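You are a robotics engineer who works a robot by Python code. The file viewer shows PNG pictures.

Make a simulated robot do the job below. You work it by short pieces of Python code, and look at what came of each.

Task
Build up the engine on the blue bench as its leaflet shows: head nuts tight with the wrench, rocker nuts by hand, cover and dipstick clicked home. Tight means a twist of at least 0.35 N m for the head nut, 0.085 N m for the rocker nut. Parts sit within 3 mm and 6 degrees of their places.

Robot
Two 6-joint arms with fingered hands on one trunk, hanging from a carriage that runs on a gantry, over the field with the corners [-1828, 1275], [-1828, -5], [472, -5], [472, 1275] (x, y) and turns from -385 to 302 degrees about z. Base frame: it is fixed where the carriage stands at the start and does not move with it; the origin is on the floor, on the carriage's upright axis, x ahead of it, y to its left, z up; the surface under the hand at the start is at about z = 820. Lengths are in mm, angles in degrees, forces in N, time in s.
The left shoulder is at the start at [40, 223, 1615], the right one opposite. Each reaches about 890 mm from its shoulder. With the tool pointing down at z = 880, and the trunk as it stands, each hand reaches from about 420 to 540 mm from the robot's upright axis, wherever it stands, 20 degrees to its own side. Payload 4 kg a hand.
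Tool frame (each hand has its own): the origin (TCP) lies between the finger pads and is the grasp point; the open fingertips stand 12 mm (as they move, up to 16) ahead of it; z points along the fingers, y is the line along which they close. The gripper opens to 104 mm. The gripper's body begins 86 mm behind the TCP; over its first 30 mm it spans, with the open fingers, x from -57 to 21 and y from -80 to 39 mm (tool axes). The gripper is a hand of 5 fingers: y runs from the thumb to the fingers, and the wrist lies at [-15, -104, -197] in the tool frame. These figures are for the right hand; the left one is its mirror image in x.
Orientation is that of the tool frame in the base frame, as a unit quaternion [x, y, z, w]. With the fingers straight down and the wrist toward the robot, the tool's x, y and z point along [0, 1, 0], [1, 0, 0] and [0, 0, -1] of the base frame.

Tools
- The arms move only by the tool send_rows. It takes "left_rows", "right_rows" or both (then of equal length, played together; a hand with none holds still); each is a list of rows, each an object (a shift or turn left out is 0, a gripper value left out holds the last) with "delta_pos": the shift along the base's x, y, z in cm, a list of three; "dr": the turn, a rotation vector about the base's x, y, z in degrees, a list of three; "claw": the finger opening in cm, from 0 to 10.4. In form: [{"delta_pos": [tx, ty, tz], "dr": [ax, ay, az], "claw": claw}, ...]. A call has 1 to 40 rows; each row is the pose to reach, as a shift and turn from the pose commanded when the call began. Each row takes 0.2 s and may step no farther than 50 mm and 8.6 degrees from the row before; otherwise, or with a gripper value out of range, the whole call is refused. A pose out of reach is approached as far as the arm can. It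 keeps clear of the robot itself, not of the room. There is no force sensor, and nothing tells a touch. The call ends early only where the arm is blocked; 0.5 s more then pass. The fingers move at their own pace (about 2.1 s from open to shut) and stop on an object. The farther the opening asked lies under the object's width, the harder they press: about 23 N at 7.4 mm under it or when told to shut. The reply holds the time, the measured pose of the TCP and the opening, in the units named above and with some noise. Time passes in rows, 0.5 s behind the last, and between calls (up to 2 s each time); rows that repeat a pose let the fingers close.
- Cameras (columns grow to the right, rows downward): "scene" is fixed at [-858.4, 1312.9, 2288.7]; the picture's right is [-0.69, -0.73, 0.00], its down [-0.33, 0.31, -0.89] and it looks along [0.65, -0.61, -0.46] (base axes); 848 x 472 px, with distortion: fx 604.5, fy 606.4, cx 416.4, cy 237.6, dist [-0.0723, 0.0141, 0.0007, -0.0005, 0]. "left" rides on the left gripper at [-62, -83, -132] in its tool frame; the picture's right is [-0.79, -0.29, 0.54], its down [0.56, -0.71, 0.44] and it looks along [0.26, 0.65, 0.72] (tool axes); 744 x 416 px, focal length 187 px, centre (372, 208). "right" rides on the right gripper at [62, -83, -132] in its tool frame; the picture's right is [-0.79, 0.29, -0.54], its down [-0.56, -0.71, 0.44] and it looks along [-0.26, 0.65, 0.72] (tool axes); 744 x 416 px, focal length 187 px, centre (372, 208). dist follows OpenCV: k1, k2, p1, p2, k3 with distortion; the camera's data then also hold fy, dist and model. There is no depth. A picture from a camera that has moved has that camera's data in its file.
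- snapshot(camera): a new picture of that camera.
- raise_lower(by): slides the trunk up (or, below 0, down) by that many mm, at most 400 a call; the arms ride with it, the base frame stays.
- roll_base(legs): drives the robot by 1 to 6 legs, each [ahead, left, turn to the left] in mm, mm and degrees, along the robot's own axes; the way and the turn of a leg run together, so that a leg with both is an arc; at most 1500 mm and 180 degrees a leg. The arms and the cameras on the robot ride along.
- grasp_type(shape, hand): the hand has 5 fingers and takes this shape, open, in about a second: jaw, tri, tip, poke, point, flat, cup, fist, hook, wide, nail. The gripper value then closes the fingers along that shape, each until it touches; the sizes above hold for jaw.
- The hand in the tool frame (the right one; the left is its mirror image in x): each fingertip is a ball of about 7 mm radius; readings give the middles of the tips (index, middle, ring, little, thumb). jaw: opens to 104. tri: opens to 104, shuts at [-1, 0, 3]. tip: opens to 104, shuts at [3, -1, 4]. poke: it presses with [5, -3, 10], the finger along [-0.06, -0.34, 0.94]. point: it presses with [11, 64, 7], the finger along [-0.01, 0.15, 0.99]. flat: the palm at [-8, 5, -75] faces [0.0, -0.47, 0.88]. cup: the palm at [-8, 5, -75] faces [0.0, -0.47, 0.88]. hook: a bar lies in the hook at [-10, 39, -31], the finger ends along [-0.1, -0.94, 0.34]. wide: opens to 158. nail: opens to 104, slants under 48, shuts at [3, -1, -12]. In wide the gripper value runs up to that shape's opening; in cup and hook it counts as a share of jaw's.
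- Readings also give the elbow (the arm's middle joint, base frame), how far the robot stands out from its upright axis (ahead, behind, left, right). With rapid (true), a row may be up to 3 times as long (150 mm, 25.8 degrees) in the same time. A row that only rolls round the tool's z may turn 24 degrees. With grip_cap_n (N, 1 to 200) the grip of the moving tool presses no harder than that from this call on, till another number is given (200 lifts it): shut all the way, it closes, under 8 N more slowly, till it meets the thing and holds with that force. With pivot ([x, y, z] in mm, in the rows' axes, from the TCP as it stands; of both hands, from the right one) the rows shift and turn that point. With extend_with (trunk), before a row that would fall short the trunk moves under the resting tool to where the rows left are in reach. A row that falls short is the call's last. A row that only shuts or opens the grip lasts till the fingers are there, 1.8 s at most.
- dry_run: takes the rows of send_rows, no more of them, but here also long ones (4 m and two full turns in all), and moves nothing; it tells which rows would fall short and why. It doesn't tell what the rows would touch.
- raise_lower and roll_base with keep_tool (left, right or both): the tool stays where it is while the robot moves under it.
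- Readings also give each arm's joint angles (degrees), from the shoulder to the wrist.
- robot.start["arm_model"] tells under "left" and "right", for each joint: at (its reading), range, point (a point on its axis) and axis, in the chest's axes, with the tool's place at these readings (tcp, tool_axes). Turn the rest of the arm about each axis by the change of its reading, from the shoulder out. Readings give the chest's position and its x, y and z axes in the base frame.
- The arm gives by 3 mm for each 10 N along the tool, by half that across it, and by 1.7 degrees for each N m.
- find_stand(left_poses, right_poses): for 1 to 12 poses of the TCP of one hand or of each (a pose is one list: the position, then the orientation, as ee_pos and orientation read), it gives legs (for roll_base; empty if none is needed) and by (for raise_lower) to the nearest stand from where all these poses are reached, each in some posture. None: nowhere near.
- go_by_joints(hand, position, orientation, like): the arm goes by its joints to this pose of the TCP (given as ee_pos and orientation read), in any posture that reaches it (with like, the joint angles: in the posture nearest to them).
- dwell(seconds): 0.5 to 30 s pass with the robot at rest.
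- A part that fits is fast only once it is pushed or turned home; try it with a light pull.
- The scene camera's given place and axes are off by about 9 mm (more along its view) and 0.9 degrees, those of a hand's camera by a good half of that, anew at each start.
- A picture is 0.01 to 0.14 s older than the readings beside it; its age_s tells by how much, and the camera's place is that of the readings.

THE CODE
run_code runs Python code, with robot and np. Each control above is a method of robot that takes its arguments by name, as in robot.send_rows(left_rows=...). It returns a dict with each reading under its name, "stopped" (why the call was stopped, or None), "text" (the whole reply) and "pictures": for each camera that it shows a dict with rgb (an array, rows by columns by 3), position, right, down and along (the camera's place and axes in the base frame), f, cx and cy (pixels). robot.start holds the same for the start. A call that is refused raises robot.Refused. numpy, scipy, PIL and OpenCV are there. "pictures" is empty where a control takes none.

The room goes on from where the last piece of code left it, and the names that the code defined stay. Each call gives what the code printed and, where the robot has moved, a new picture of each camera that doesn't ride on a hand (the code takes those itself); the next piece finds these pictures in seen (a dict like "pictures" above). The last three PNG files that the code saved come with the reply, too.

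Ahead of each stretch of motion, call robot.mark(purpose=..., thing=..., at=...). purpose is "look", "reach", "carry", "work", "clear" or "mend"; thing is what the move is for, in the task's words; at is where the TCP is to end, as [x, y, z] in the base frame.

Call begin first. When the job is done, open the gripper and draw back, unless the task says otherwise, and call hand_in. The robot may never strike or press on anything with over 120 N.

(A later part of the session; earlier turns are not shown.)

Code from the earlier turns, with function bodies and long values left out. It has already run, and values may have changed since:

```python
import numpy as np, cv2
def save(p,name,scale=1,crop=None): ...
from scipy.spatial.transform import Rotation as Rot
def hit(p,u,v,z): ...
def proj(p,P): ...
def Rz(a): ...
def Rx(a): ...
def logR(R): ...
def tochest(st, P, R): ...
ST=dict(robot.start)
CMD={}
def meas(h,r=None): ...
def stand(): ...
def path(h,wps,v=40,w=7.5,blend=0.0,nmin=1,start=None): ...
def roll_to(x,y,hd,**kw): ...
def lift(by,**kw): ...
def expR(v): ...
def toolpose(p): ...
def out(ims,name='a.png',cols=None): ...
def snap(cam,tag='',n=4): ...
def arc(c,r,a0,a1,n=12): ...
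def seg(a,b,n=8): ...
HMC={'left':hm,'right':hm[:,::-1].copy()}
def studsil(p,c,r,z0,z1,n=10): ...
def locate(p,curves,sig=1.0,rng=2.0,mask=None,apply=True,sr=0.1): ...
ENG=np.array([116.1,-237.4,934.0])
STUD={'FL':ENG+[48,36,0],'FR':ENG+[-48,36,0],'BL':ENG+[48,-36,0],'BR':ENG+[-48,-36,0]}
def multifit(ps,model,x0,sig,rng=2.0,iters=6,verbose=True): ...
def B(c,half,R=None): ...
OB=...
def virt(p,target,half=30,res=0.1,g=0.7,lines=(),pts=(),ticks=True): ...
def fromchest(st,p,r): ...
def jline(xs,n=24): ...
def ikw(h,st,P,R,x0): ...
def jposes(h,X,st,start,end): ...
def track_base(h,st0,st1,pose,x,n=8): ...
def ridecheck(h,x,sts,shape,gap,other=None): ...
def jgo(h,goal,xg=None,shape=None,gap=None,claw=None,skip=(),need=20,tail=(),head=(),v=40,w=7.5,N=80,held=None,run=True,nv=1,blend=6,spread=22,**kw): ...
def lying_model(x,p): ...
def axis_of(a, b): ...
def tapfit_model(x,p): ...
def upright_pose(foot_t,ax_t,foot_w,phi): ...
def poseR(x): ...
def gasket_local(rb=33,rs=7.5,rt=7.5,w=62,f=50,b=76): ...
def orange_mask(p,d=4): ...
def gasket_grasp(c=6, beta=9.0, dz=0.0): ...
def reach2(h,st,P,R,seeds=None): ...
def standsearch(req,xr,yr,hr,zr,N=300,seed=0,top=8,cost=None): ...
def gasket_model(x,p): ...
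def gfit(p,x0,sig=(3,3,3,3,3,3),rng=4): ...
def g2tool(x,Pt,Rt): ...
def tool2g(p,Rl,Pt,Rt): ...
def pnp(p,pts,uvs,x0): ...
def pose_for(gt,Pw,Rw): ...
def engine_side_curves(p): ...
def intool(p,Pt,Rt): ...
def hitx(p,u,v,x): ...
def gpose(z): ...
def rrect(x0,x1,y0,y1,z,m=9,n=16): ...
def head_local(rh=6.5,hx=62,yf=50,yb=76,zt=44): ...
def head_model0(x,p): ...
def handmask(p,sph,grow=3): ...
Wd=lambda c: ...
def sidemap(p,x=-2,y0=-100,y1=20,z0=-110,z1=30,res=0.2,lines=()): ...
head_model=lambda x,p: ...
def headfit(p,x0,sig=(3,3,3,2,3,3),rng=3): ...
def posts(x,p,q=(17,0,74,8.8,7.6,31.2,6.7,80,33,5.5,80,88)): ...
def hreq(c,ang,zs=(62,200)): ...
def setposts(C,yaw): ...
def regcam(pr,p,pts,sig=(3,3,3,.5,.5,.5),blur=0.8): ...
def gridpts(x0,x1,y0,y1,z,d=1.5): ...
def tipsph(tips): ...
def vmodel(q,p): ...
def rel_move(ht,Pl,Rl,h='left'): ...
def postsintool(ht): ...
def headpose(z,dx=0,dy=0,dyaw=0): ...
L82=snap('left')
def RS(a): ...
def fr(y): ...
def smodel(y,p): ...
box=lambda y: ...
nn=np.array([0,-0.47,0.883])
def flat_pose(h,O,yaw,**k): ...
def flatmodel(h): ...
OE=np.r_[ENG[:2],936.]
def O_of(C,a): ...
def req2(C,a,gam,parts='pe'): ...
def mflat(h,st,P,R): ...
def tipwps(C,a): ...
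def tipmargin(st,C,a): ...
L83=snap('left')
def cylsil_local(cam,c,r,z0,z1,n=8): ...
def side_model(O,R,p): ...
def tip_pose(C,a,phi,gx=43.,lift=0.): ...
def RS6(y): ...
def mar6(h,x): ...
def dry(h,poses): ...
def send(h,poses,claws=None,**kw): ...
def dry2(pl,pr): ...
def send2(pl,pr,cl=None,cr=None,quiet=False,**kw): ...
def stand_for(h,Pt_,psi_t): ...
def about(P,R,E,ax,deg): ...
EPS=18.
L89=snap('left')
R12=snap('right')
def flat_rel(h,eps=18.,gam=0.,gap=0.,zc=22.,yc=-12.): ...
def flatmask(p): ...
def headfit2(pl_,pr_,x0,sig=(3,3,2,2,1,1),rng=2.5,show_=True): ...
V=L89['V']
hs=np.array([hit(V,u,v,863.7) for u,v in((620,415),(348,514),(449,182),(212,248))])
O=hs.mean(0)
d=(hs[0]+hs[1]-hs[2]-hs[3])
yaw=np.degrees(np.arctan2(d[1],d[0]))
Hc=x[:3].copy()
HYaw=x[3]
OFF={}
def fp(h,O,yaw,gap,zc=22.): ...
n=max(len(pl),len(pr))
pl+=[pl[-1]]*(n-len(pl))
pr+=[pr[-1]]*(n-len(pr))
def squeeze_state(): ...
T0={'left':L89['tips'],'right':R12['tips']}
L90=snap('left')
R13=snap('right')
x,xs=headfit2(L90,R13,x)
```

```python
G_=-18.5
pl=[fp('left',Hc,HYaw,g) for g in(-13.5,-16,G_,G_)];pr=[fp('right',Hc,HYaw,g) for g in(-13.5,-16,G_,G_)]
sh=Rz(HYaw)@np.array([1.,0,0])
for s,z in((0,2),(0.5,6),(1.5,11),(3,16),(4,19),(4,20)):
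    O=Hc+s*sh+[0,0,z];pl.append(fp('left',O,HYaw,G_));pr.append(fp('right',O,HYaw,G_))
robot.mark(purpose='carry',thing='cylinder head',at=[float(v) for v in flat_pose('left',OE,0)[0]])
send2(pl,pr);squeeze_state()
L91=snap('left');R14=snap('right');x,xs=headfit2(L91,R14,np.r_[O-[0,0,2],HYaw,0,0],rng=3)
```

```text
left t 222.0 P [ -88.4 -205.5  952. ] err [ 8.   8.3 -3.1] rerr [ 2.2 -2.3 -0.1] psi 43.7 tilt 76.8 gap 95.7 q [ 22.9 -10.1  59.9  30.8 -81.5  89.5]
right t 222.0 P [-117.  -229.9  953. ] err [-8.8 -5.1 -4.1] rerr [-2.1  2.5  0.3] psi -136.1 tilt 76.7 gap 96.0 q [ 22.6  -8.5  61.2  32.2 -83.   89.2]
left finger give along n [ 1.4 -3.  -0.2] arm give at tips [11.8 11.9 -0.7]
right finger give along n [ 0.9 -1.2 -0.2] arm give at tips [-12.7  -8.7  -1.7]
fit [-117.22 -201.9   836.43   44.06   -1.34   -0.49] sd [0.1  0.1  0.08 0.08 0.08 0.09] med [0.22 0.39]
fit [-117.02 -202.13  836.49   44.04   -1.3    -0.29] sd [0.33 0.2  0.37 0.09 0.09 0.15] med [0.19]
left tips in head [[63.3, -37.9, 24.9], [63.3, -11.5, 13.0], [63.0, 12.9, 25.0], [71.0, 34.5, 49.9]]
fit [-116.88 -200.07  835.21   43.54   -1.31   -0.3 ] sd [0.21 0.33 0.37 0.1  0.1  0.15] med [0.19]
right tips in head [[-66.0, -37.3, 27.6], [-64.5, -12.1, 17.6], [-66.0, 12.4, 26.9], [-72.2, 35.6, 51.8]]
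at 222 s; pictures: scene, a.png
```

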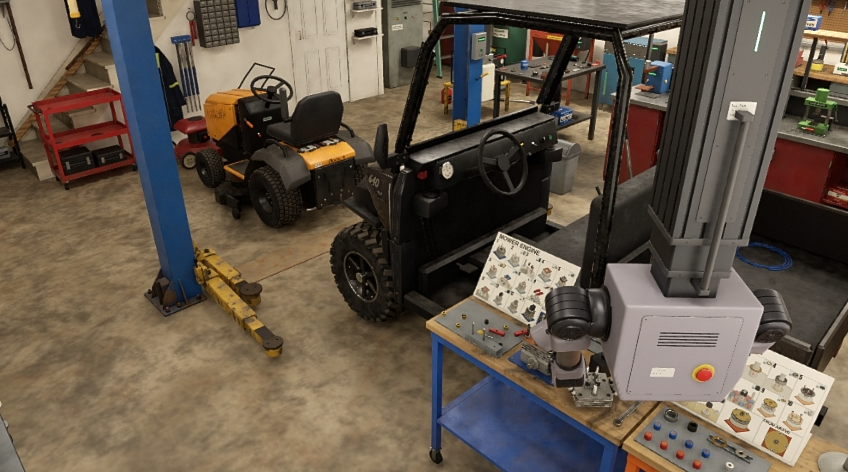

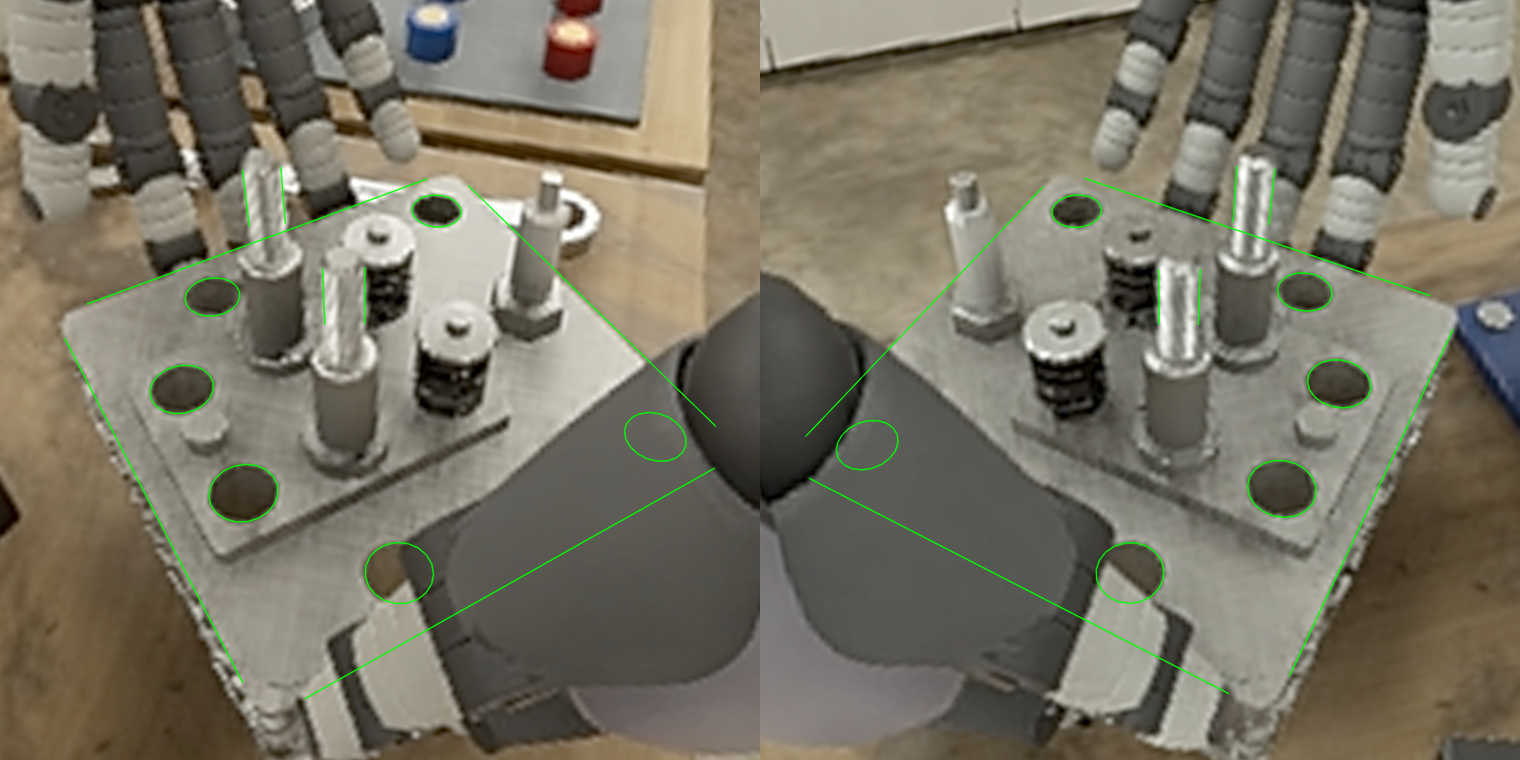

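```python
def both(dP=(0,0,0),rot=None,pivot=None,v=10,w=2,nmin=1,blend=0,wps=None):
    """move both hands rigidly; wps = list of (shift, rotation vector in degrees) about pivot"""
    wps=wps or [(dP,np.zeros(3) if rot is None else rot)];pv=np.zeros(3) if pivot is None else np.array(pivot,float)
    ref=path('left',[(pv+np.array(d,float),expR(np.array(r,float))) for d,r in wps],v=v,w=w,nmin=nmin,blend=blend,start=(pv,np.eye(3)))
    o={h:[(P+M@(CMD[h][0]-pv),M@CMD[h][1]) for P,M in ref] for h in('left','right')}
    return o['left'],o['right']
pl,pr=both(10*sh+[0,0,30],v=6);send2(pl,pr);squeeze_state()
L92=snap('left');R15=snap('right');x,xs=headfit2(L92,R15,x+np.r_[10*sh+[0,0,30],0,0,0],rng=3,show_=False)
```

```text
left t 224.0 P [ -81.3 -197.7  980. ] err [ 7.9  9.1 -5.1] rerr [ 2.2 -2.5  0.2] psi 43.9 tilt 76.6 gap 0.2 q [ 21.   -9.8  68.7  30.4 -87.5  92.7]
right t 224.0 P [-110.  -222.9  981.3] err [-9.  -5.  -5.8] rerr [-2.   2.5  0.2] psi -136.3 tilt 76.7 gap 96.0 q [ 21.1 -10.3  68.5  30.1 -87.8  92.9]
left finger give along n [ 1.4 -3.  -0.2] arm give at tips [11.9 12.9 -2.6]
right finger give along n [ 1.7 -1.2  1.2] arm give at tips [-13.   -8.4  -3.4]
fit [-109.51 -195.44  866.41   43.98   -1.71   -0.4 ] sd [0.1  0.1  0.08 0.08 0.08 0.09] med [0.28 0.4 ]
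fit [-110.54 -195.85  865.37   44.1    -1.55   -0.32] sd [0.34 0.2  0.38 0.1  0.09 0.15] med [0.19]
left tips in head [[63.2, -37.8, 25.2], [63.3, -11.3, 13.4], [63.0, 13.1, 25.6], [70.9, 34.5, 50.6]]
fit [-108.83 -193.38  864.66   43.62   -1.7    -0.17] sd [0.2  0.32 0.35 0.1  0.09 0.15] med [0.19]
right tips in head [[-65.5, -38.4, 28.0], [-64.6, -12.2, 17.5], [-64.7, 12.4, 27.5], [-72.1, 35.3, 52.0]]
at 224 s; pictures: scene
```

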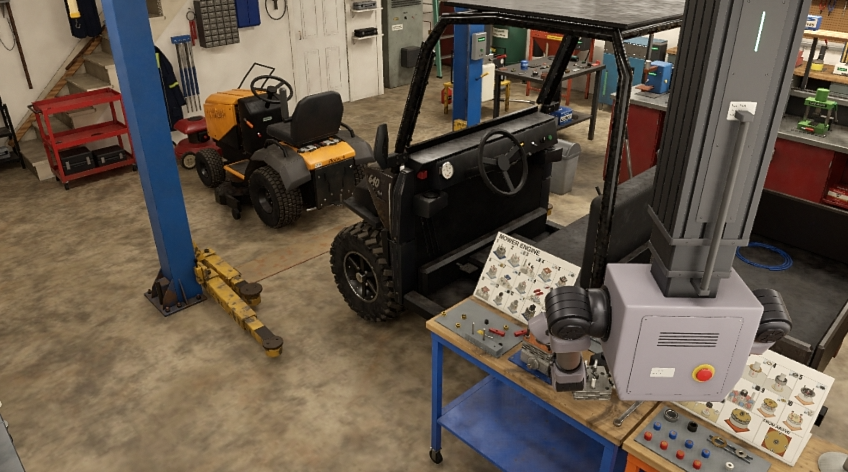

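```python
def keepcmd(fn):
    s0=stand();c={h:tochest(s0,*CMD[h]) for h in('left','right')};fn();s1=stand()
    for h in c: CMD[h]=fromchest(s1,*c[h])
def stand_for_head(xh,tgt,yaw):
    st=stand();dh=yaw-xh[3];v=Rz(dh)[:2,:2]@(xh[:2]-np.array(st[:2]));p=np.array(tgt[:2])-v;return p[0],p[1],st[2]+dh
def ride_head(xh,s0,s1):
    P,R=fromchest(s1,*tochest(s0,xh[:3],poseR(xh)));return np.r_[P,Rot.from_matrix(R).as_euler('ZXY',degrees=True)]
s0=stand();print(stand_for_head(x,ENG,0))
keepcmd(lambda:lift(12));squeeze_state()
keepcmd(lambda:roll_to(*stand_for_head(x,x[:2]+[8,0],x[3]-2)));squeeze_state()
pl,pr=both([0,0,8],v=6);send2(pl,pr);squeeze_state()
x=ride_head(x,s0,stand());x[2]+=8
L93=snap('left');R16=snap('right');x,xs=headfit2(L93,R16,x,rng=3,show_=False);print(ST['trunk travel left (down, up)'])
```

```text
(np.float64(115.15790220296427), np.float64(256.5203890193786), np.float64(-90.19593162668014))
stand [-453.3  160.3  -46.2 1514.8]
left finger give along n [ 1.4 -1.9 -0.2] arm give at tips [10.8 11.   0.6]
right finger give along n [ 1.2 -1.2  0.6] arm give at tips [-12.5 -11.5  -0.7]
stand [-433.6  170.3  -48.2 1514.5]
left finger give along n [ 1.4 -1.9  0.1] arm give at tips [12.5 11.5  1. ]
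right finger give along n [ 2.4 -1.1  1.5] arm give at tips [-11.5  -9.1  -0.3]
left t 227.6 P [ -73.9 -199.8 1001.5] err [ 8.3  8.2 -1.6] rerr [ 2.4 -2.5 -0. ] psi 41.9 tilt 76.5 gap 96.0 q [ 20.7 -10.1  70.9  30.  -89.3  93.8]
right t 227.6 P [-101.5 -224.8 1001. ] err [-7.1 -6.2 -4.1] rerr [-2.2  2.5 -0.1] psi -138.3 tilt 76.6 gap 96.1 q [ 20.8 -10.5  70.8  29.6 -89.4  93.8]
left finger give along n [ 1.1 -1.2 -0.4] arm give at tips [12.4 12.   1. ]
right finger give along n [ 2.6 -1.1  0.3] arm give at tips [-11.3  -9.7  -1.7]
fit [-102.55 -196.4   885.58   42.72   -2.62   -0.29] sd [0.1  0.1  0.08 0.07 0.07 0.09] med [0.2  0.38]
fit [-102.65 -196.59  885.41   42.61   -2.49   -0.13] sd [0.34 0.17 0.35 0.1  0.09 0.14] med [0.19]
left tips in head [[64.7, -37.8, 27.8], [63.0, -11.5, 16.6], [64.2, 12.2, 26.5], [72.2, 33.5, 52.9]]
fit [-102.09 -194.44  884.06   42.37   -2.56   -0.07] sd [0.22 0.33 0.37 0.1  0.09 0.15] med [0.11]
right tips in head [[-64.5, -37.4, 28.0], [-63.7, -12.5, 16.2], [-64.7, 12.9, 27.5], [-71.1, 35.1, 52.9]]
[-688.0, 112.0]
at 228 s; pictures: scene
```

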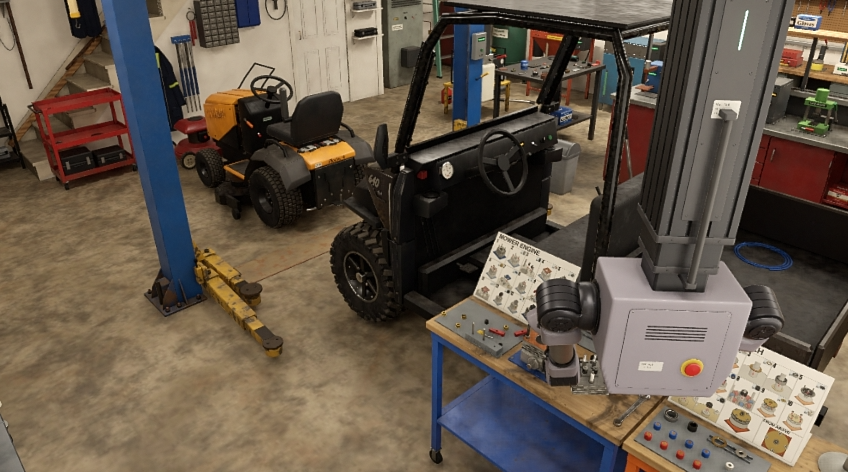

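```python
Rw=Rz(x[3]);pv=x[:3]+Rw@np.array([0,-12,22]);dP=Rw@np.array([0,-10,16.])
pl,pr=both(dP,rot=2.6*Rw[:,0],pivot=pv,v=7,w=1.2);send2(pl,pr,quiet=True)
x1=x.copy();x1[:3]+=dP;x1[4]=0;s0=stand()
keepcmd(lambda:lift(110));squeeze_state()
x1=ride_head(x1,s0,stand())
L94=snap('left');R17=snap('right');x,xs=headfit2(L94,R17,x1,rng=3,show_=False)
lowest=min((x[:3]+poseR(x)@np.array([a,b,0]))[2] for a in(-60,60) for b in(-73,49));print('lowest corner',lowest)
tipz=[((toolpose(p)[0]+p['tips'][[0,2]]@toolpose(p)[1].T-xi[:3])@poseR(xi))[:,2].max() for p,xi in zip((L94,R17),xs)]
assert lowest>1003 and max(tipz)<33
s0=stand();keepcmd(lambda:roll_to(*stand_for_head(x,ENG,0)));squeeze_state()
x1=ride_head(x,s0,stand())
L95=snap('left');R18=snap('right');x,xs=headfit2(L95,R18,x1,rng=3)
save(L95,'b.png',2);save(R18,'c.png',2)
```

```text
stand [-433.6  171.   -48.2 1624.3]
left finger give along n [ 1.2 -1.  -0.8] arm give at tips [13.4 11.6 -0.5]
right finger give along n [ 1.2 -0.6 -0.6] arm give at tips [-13.5 -11.4  -1.3]
fit [ -95.5  -201.98 1012.35   42.7     0.82   -1.5 ] sd [0.1  0.1  0.09 0.08 0.08 0.09] med [0.28 0.48]
fit [ -94.63 -202.09 1012.77   42.45    0.89   -1.3 ] sd [0.36 0.17 0.38 0.1  0.09 0.15] med [0.2]
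left tips in head [[62.9, -36.6, 24.6], [61.3, -11.8, 14.5], [63.4, 12.6, 23.9], [71.7, 34.4, 49.7]]
fit [ -94.9  -199.21 1010.5    42.12    0.74   -1.05] sd [0.21 0.32 0.35 0.1  0.1  0.16] med [0.21]
right tips in head [[-66.7, -37.4, 29.7], [-64.8, -12.8, 19.3], [-66.9, 12.6, 28.9], [-72.2, 35.4, 54.6]]
lowest corner 1009.7310366845124
stand [ 117.6  263.6  -91.  1625.3]
left finger give along n [ 0.6 -1.  -0.8] arm give at tips [16.6  0.8 -1.2]
right finger give along n [ 0.5 -0.6  0.3] arm give at tips [-16.5   2.5  -0.3]
fit [ 111.79 -237.6  1012.22   -0.26    1.92   -1.22] sd [0.1  0.1  0.09 0.07 0.08 0.1 ] med [0.21 0.59]
fit [ 111.64 -237.78 1011.91   -0.39    1.94   -0.98] sd [0.37 0.18 0.4  0.1  0.09 0.16] med [0.2]
left tips in head [[63.7, -37.3, 26.0], [61.5, -12.0, 15.9], [63.5, 12.6, 24.8], [71.4, 34.8, 50.4]]
fit [ 113.7  -235.53 1010.5    -0.88    1.92   -0.76] sd [0.36 0.18 0.36 0.1  0.09 0.15] med [0.11]
right tips in head [[-67.4, -37.5, 30.6], [-64.9, -12.8, 20.1], [-66.2, 11.8, 29.6], [-72.4, 36.0, 54.6]]
at 236 s; pictures: scene, a.png, b.png, c.png
```

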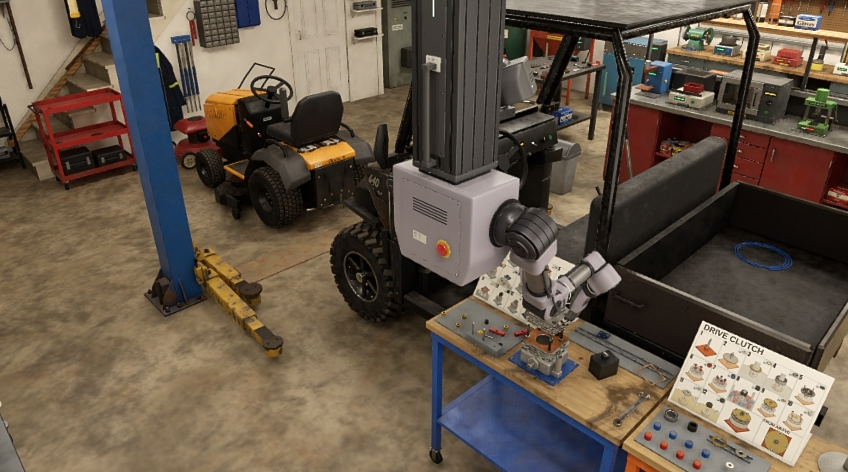

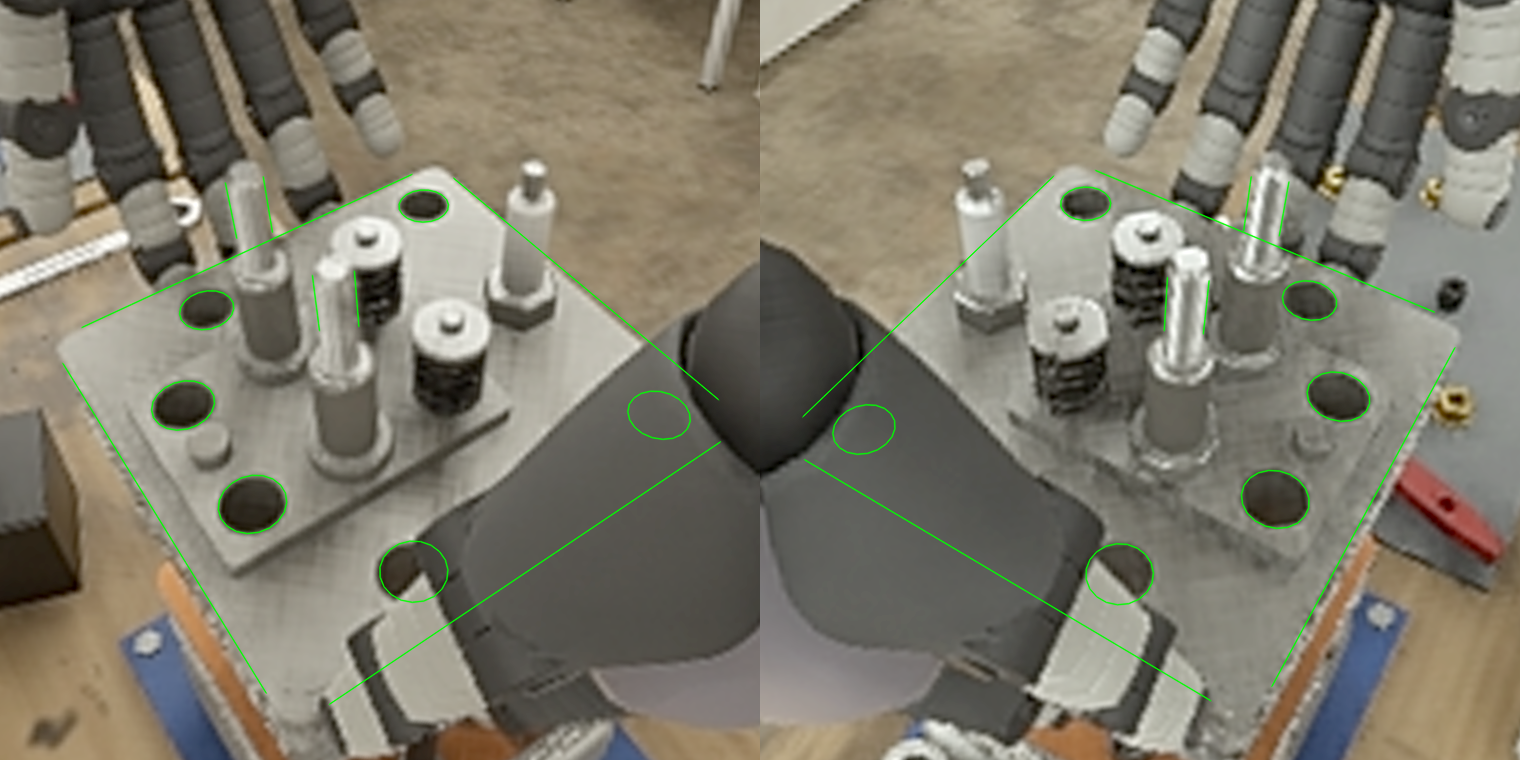

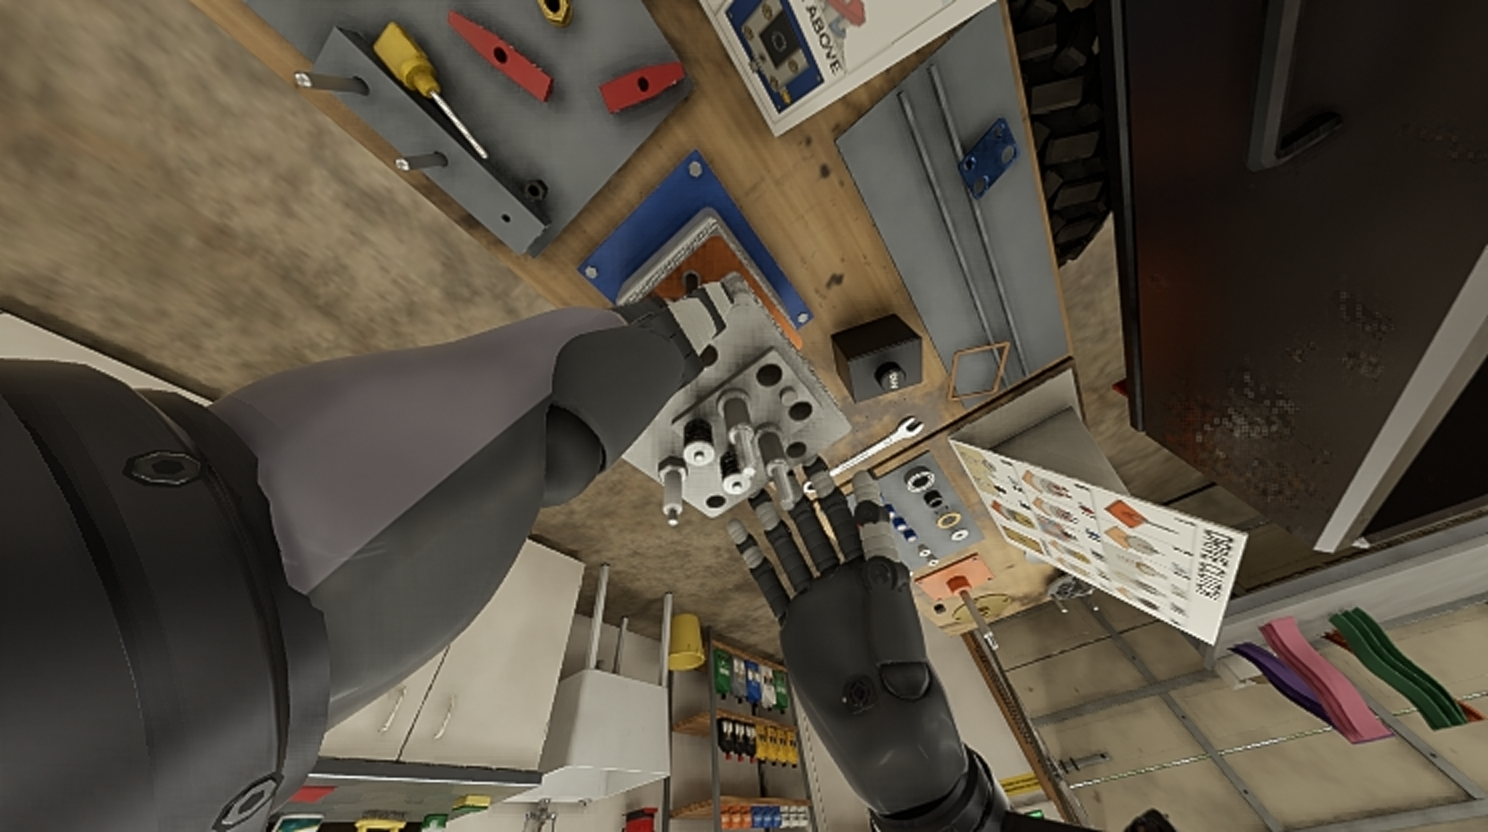

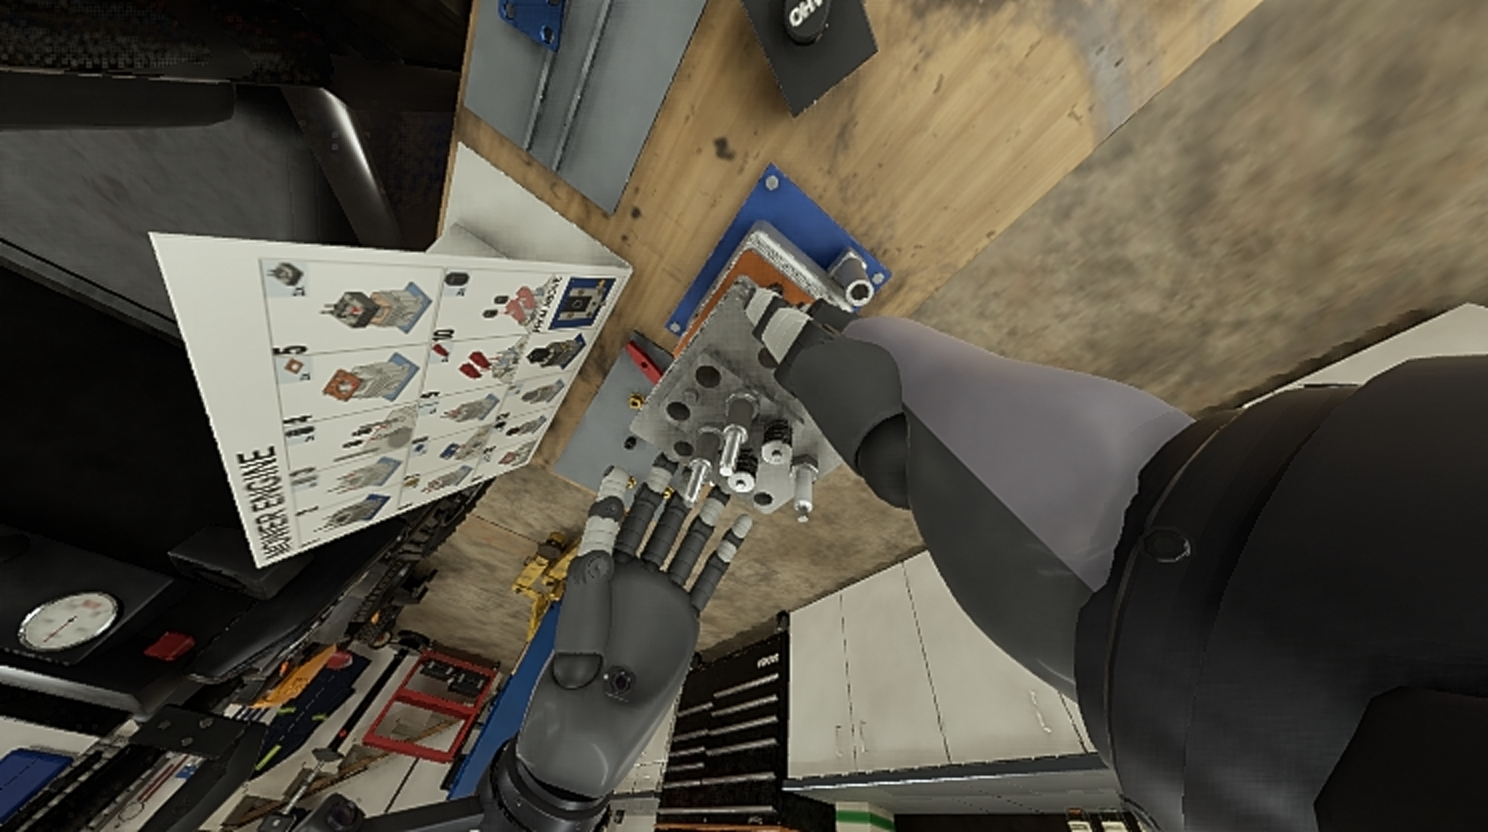

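```python
GZ=np.r_[ENG[:2],936.0]
def gasket_curves(p,studs=True):
    cs=[(GZ+arc([0,0,0],32.5,0,360,60),0)]+[(GZ+c,0) for c in rrect(-62,62,-75.2,51,0)]
    if studs:
        for k in STUD: cs+=studsil(p,STUD[k],4.5,952,975)
    return cs
for p in(L82,L83): 
    p['mask']=None;locate(p,gasket_curves(p),sig=1.5,rng=2.0,mask=(HMC['left']>0).astype(np.uint8)*255)
def plate_model(q,p):
    x0,x1,y0,y1,z,bx,by,bz=q
    cs=[(c,0) for c in rrect(x0,x1,y0,y1,z,m=4,n=24)]
    return cs
def polymask(polys):
    m=np.zeros((416,744),np.uint8)
    for pl_ in polys: cv2.fillPoly(m,[(np.array(pl_)/2).astype(np.int32)],255)
    return m
L82['mask']=polymask([[(860,690),(910,775),(1085,600),(1000,535),(985,600),(915,740)]])
L83['mask']=polymask([[(880,430),(880,460),(1075,460),(1060,195),(1030,200),(1040,430)]])
PLATE=multifit([L82,L83],plate_model,[12,220,-333,-168,827,0,0,0],[2,.1,2,2,1,.1,.1,.1],rng=2.5)
def ov(p,t,half,res,cs): return virt(p,t,half=half,res=res,lines=[c for c,_ in cs])
out([ov(L95,[140,-270,880],130,0.32,plate_model(PLATE,L95)+gasket_curves(L95,False)),ov(R18,[90,-270,880],130,0.32,plate_model(PLATE,R18)+gasket_curves(R18,False))],'a.png')
```

```text
fit [-0.5   1.11 -0.92 -0.01  0.03  0.  ] sd [0.41 0.42 0.4  0.09 0.09 0.07] n 138 / 179 med 0.21
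tool by camera [ 116.2 -247.2 1073.5] minus reading [-0.   0.3 -1.3] minus cmd [-0.   0.6 -2.1]
fit [-0.22  1.03 -0.95 -0.    0.06 -0.14] sd [0.23 0.28 0.38 0.07 0.07 0.05] n 186 / 204 med 0.13
tool by camera [ -72.1 -208.3  969.2] minus reading [-0.7  1.4 -0.4] minus cmd [-0.2 -0.  -2.4]
fit [  11.77  220.   -330.91 -167.93  827.85    0.      0.      0.  ] sd [0.09 0.1  0.11 0.53 0.44 0.1  0.1  0.1 ] med [0.15 0.27]
at 236 s; pictures: a.png
```

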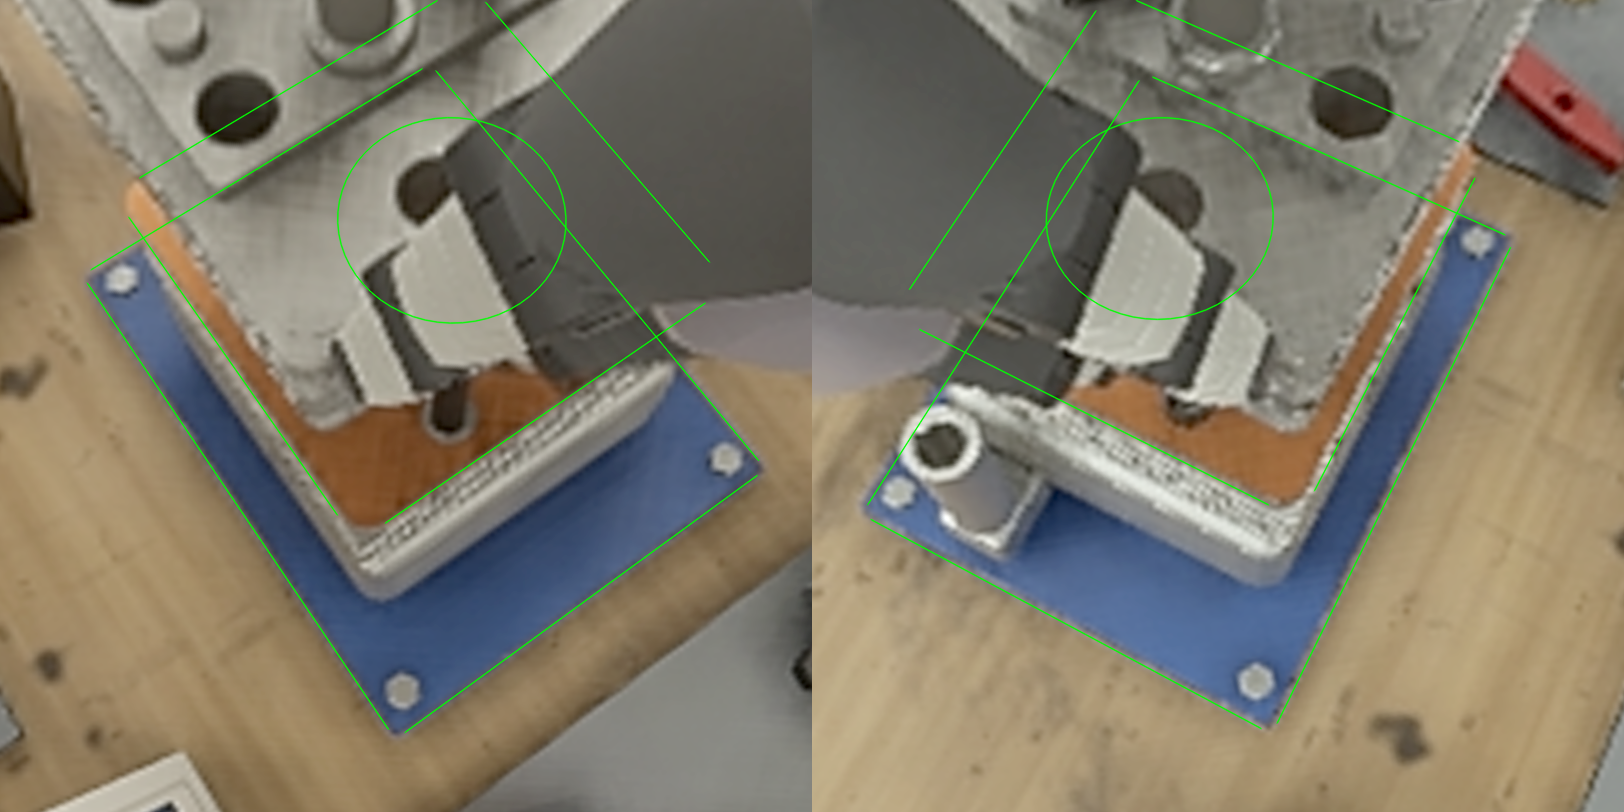

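```python
PLATE=np.array([11.9,220.3,-331.0,-167.9,827.5,0,0,0])
def under_curves(p):
    s=1 if p['cam']=='left' else -1
    cs=[(GZ+seg([-54,-75.2,0],[54,-75.2,0],30),0),(GZ+seg([s*62,-68,0],[s*62,-10,0],24),0)]
    xx=PLATE[1] if s>0 else PLATE[0]
    cs+=[(seg([18,-331,827.5],[214,-331,827.5],30),0),(seg([xx,-326,827.5],[xx,-175,827.5],24),0)]
    return cs
def head_over(pl_,pr_,x0):
    for p in(pl_,pr_):
        m=flatmask(p);p['mask']=None
        hull=cv2.convexHull(np.round(proj(p,x0[:3]+np.array([[a,b,c] for a in(-62,62) for b in(-75,51) for c in(0,44)])@poseR(x0).T)).astype(np.int32))
        cv2.fillConvexPoly(m,hull,0);locate(p,under_curves(p),sig=1.5,rng=2.0,mask=m,sr=0.15)
    return headfit2(pl_,pr_,x0,rng=2.5,show_=False)
x,xs=head_over(L95,R18,x)
```

```text
fit [-0.89 -1.1   1.3   0.08 -0.14 -0.1 ] sd [0.72 0.56 1.13 0.08 0.1  0.09] n 104 / 108 med 0.17
tool by camera [ 127.9 -265.3 1127. ] minus reading [-1.3  0.7  1.5] minus cmd [ 9.5  1.6 -2.4]
fit [ 1.19 -2.64  2.77  0.1   0.28 -0.01] sd [0.78 0.58 1.09 0.09 0.11 0.09] n 104 / 108 med 0.2
tool by camera [  92.7 -265.6 1129.8] minus reading [ 1.3 -1.3  1.3] minus cmd [-9.6  1.  -1.6]
fit [ 112.3  -239.02 1014.09   -0.63    1.85   -0.86] sd [0.1  0.1  0.08 0.08 0.08 0.09] med [0.23 0.34]
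fit [ 110.91 -238.39 1012.43   -0.63    1.94   -0.68] sd [0.36 0.18 0.38 0.1  0.09 0.15] med [0.18]
left tips in head [[64.1, -37.1, 27.1], [62.0, -11.8, 16.9], [63.8, 12.8, 26.0], [71.5, 34.9, 51.6]]
fit [ 113.78 -237.82 1012.78   -0.93    1.96   -0.44] sd [0.35 0.17 0.36 0.1  0.09 0.15] med [0.11]
right tips in head [[-67.4, -37.5, 30.5], [-64.9, -12.8, 20.0], [-66.3, 11.7, 29.5], [-72.5, 35.9, 54.5]]
at 236 s; pictures: none, as the robot has not moved
```

```python
def head_move(xc,zs,dxy=(0,0),v=7):
    rv=np.degrees(logR(poseR(xc).T));d=np.r_[ENG[:2]+dxy-xc[:2],0]
    return both(pivot=xc[:3],wps=[(d+[0,0,z-xc[2]],rv) for z in zs],v=v,w=1.2,blend=1.5)
xc=(xs[0]+xs[1])/2;pl,pr=head_move(xc,[1003,984]);send2(pl,pr);squeeze_state()
L96=snap('left');R19=snap('right');x,xs=head_over(L96,R19,np.r_[ENG[:2],984,0,0,0])
out([ov(p,[116,-250,1000],100,0.26,head_model(xi,p)+under_curves(p)) for p,xi in zip((L96,R19),xs)],'a.png')
```

```text
left t 237.3 P [ 134.8 -259.7 1098.8] err [11.1  2.5 -2.8] rerr [ 0.1 -3.6 -0.2] psi 0.3 tilt 77.0 gap 96.2 q [ 22.9  -8.7  65.4  31.9 -86.8  92.8]
right t 237.3 P [  98.  -259.9 1101. ] err [-9.5  2.1 -2.8] rerr [ 0.1  3.3 -0. ] psi 179.2 tilt 76.1 gap 0.0 q [ 23.9 -10.6  64.2  29.5 -87.   92.5]
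left finger give along n [ 1.1 -1.  -0.8] arm give at tips [17.   2.5 -0.1]
right finger give along n [0.5 0.6 0.1] arm give at tips [-14.8   2.3  -0.3]
fit [-0.59 -1.83 -0.19  0.06 -0.   -0.07] sd [0.72 0.51 1.05 0.08 0.11 0.08] n 96 / 100 med 0.14
tool by camera [ 134.3 -260.  1098.3] minus reading [-0.5 -0.3 -0.5] minus cmd [10.6  2.1 -3.3]
fit [ 1.13 -0.6   4.17  0.27  0.4   0.08] sd [0.75 0.57 1.09 0.09 0.11 0.09] n 99 / 102 med 0.29
tool by camera [  97.1 -261.4 1103.4] minus reading [-0.9 -1.5  2.4] minus cmd [-10.4   0.6  -0.4]
fit [ 116.71 -237.22  986.03    0.71    1.25   -0.37] sd [0.1  0.1  0.09 0.07 0.08 0.1 ] med [0.24 0.38]
fit [ 115.47 -237.14  984.45    0.52    1.21   -0.05] sd [0.36 0.16 0.37 0.1  0.09 0.16] med [0.19]
left tips in head [[63.8, -36.7, 26.7], [62.3, -11.8, 15.9], [64.3, 12.9, 24.5], [72.2, 35.5, 49.7]]
fit [ 117.69 -236.18  985.17    0.47    1.33    0.09] sd [0.35 0.17 0.37 0.1  0.09 0.16] med [0.12]
right tips in head [[-68.5, -37.1, 31.4], [-64.4, -11.7, 20.3], [-67.2, 12.5, 30.2], [-72.9, 36.9, 53.8]]
at 237 s; pictures: scene, a.png
```

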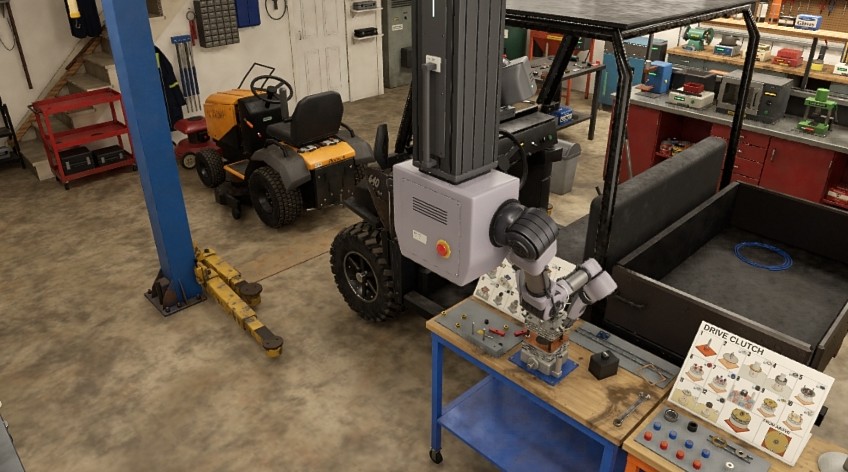

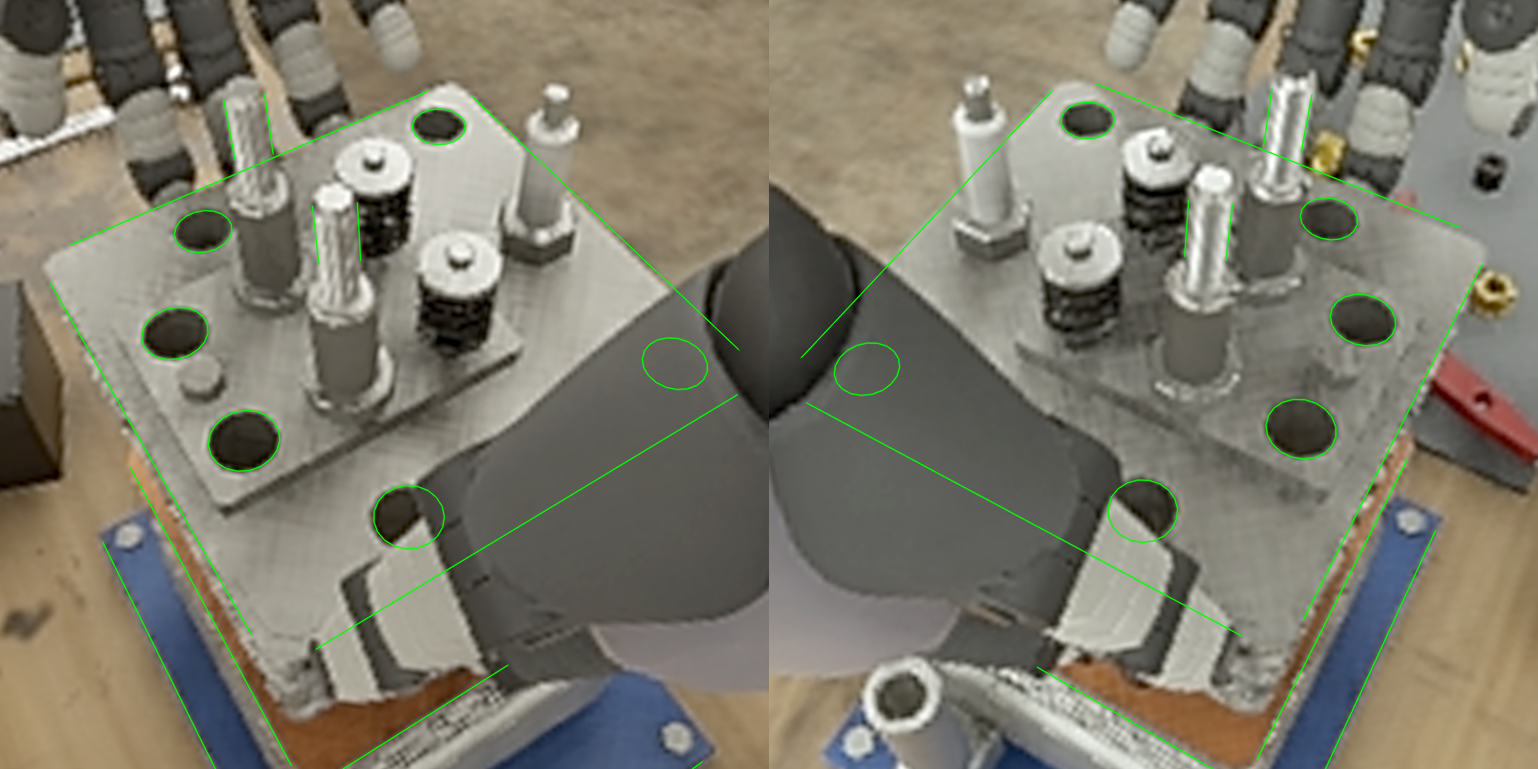

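```python
xc=(xs[0]+xs[1])/2;pl,pr=head_move(xc,[975,951],v=8);send2(pl,pr);squeeze_state()
L97=snap('left');R20=snap('right')
x,xs=headfit2(L97,R20,np.r_[ENG[:2],951,0,0,0],rng=2.5,show_=False)
ims=[]
for p,xi in zip((L97,R20),xs):
    for k in(('FR','BR','BL') if p['cam']=='left' else ('FL','BL','BR')):
        c=xi[:3]+poseR(xi)@np.r_[STUD[k][:2]-ENG[:2],44]
        ims.append(virt(p,c,half=13,res=0.065,lines=[arc(c,7.3,0,360,30),(arc(np.r_[c[:2],995.5],4.2,0,360,30),(255,0,0))])[:400,:400])
out(ims,'a.png',3)
```

```text
left t 239.0 P [ 134.6 -259.5 1064.8] err [11.7  0.9 -3.5] rerr [-0.  -3.4 -0.1] psi -1.2 tilt 77.1 gap 96.2 q [ 24.5  -8.1  56.6  33.2 -79.9  87.7]
right t 239.0 P [  96.3 -258.9 1066.6] err [-10.5   1.1  -3.9] rerr [ 0.3  3.5 -0.2] psi 179.5 tilt 75.9 gap 0.0 q [ 24.7 -10.   56.7  30.4 -80.1  88.7]
left finger give along n [ 1.1 -1.  -1.8] arm give at tips [17.2  0.8 -1. ]
right finger give along n [ 0.1 -0.7  0.1] arm give at tips [-16.1   1.7  -1.2]
fit [ 115.06 -238.22  949.79   -0.08   -0.96   -0.39] sd [0.11 0.11 0.09 0.08 0.08 0.1 ] med [0.2  0.55]
fit [ 115.26 -238.67  949.98   -0.22   -1.     -0.13] sd [0.37 0.16 0.39 0.1  0.09 0.16] med [0.17]
left tips in head [[63.5, -36.8, 26.1], [61.7, -11.8, 15.5], [64.4, 12.5, 23.8], [71.3, 35.2, 49.8]]
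fit [ 117.14 -236.68  947.93   -0.56   -0.93   -0.1 ] sd [0.35 0.16 0.37 0.1  0.09 0.16] med [0.19]
right tips in head [[-67.7, -38.0, 30.7], [-65.0, -11.2, 20.6], [-66.5, 12.7, 30.3], [-72.3, 36.7, 54.2]]
at 239 s; pictures: scene, a.png
```

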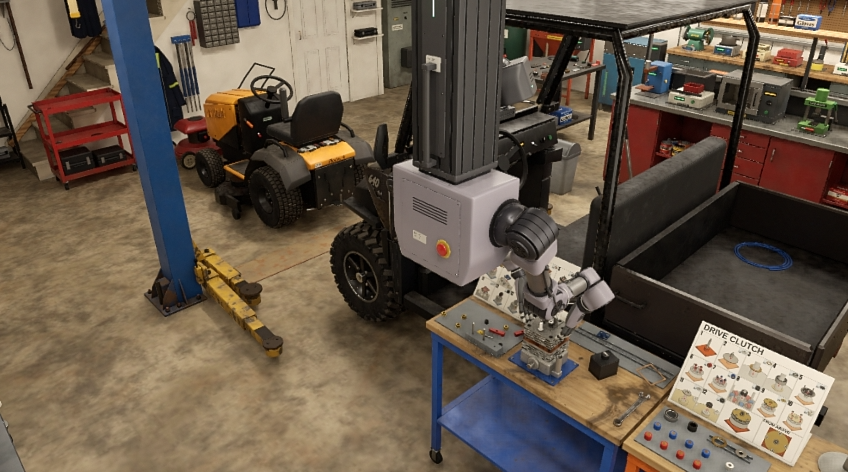

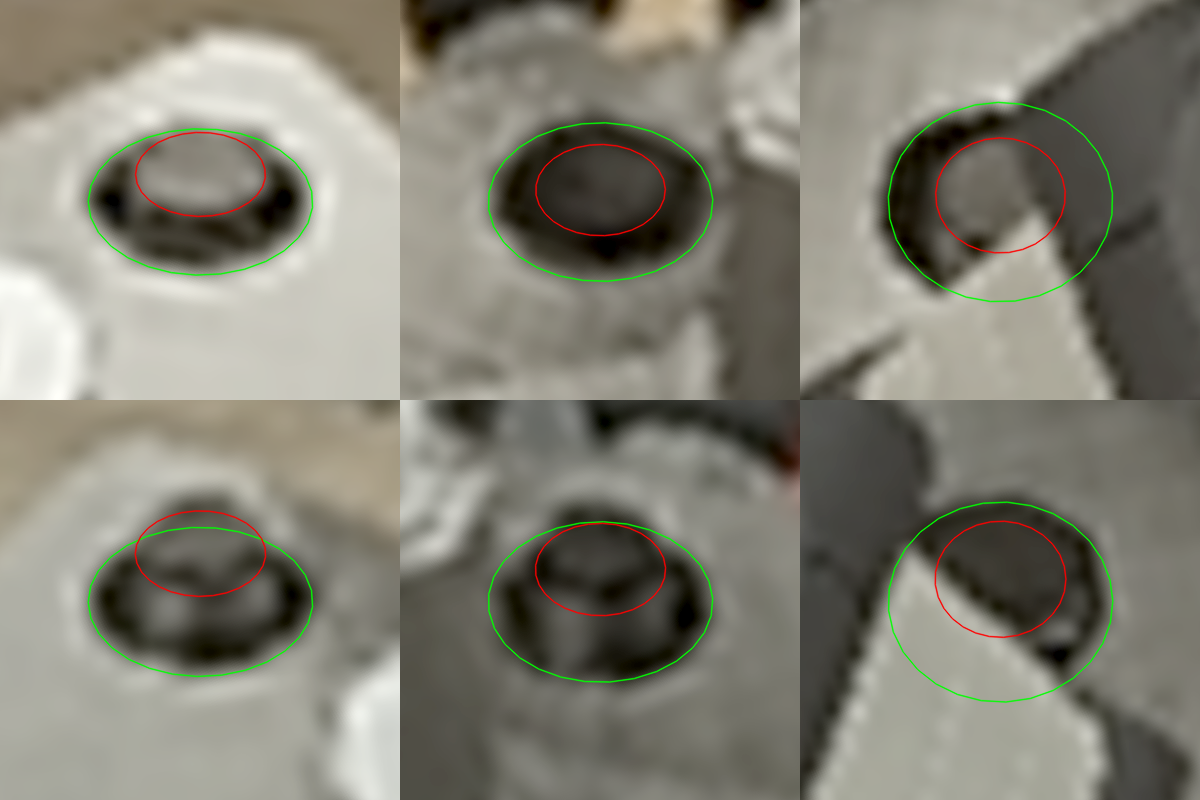

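```python
pl,pr=both(pivot=[116.1,-237.4,993],wps=[([0.2,0,-1],[0.8,0.1,0.2]),([0.2,0,-15],[0.8,0.1,0.2])],v=3.5,w=0.6,blend=0.5)
send2(pl,pr);squeeze_state()
L98=snap('left');R21=snap('right')
x,xs=headfit2(L98,R21,np.r_[ENG[:2],936,0,0,0],rng=2.5)
```

```text
left t 240.9 P [ 134.6 -262.9 1053.3] err [11.3 -1.5  0.3] rerr [ 0.2 -4.  -0.2] psi -0.3 tilt 76.7 gap 96.2 q [ 26.8  -7.9  50.9  33.5 -77.6  86.6]
right t 240.9 P [  97.5 -262.6 1055.6] err [-9.7 -1.5  0.4] rerr [ 0.1  3.6 -0.1] psi 179.3 tilt 75.7 gap 0.0 q [ 27.2  -9.7  50.6  30.7 -77.4  87.3]
left finger give along n [-0.   2.1 -0.4] arm give at tips [17.7 -1.3  3.2]
right finger give along n [ 0.1  4.2 -0.9] arm give at tips [-15.5  -1.3   3.1]
fit [ 116.24 -239.12  937.62    0.3    -0.43   -0.83] sd [0.11 0.11 0.09 0.08 0.08 0.1 ] med [0.21 0.39]
fit [ 115.04 -238.75  936.2     0.21   -0.33   -0.65] sd [0.36 0.17 0.38 0.1  0.09 0.15] med [0.19]
left tips in head [[64.8, -39.3, 27.5], [59.2, -14.5, 18.4], [63.9, 10.8, 27.4], [72.2, 33.1, 52.5]]
fit [ 118.19 -237.79  935.92   -0.06   -0.33   -0.59] sd [0.33 0.16 0.34 0.1  0.09 0.15] med [0.19]
right tips in head [[-68.0, -40.2, 31.7], [-60.7, -13.9, 23.7], [-67.3, 11.5, 30.3], [-72.8, 34.5, 56.3]]
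at 241 s; pictures: scene, a.png
```

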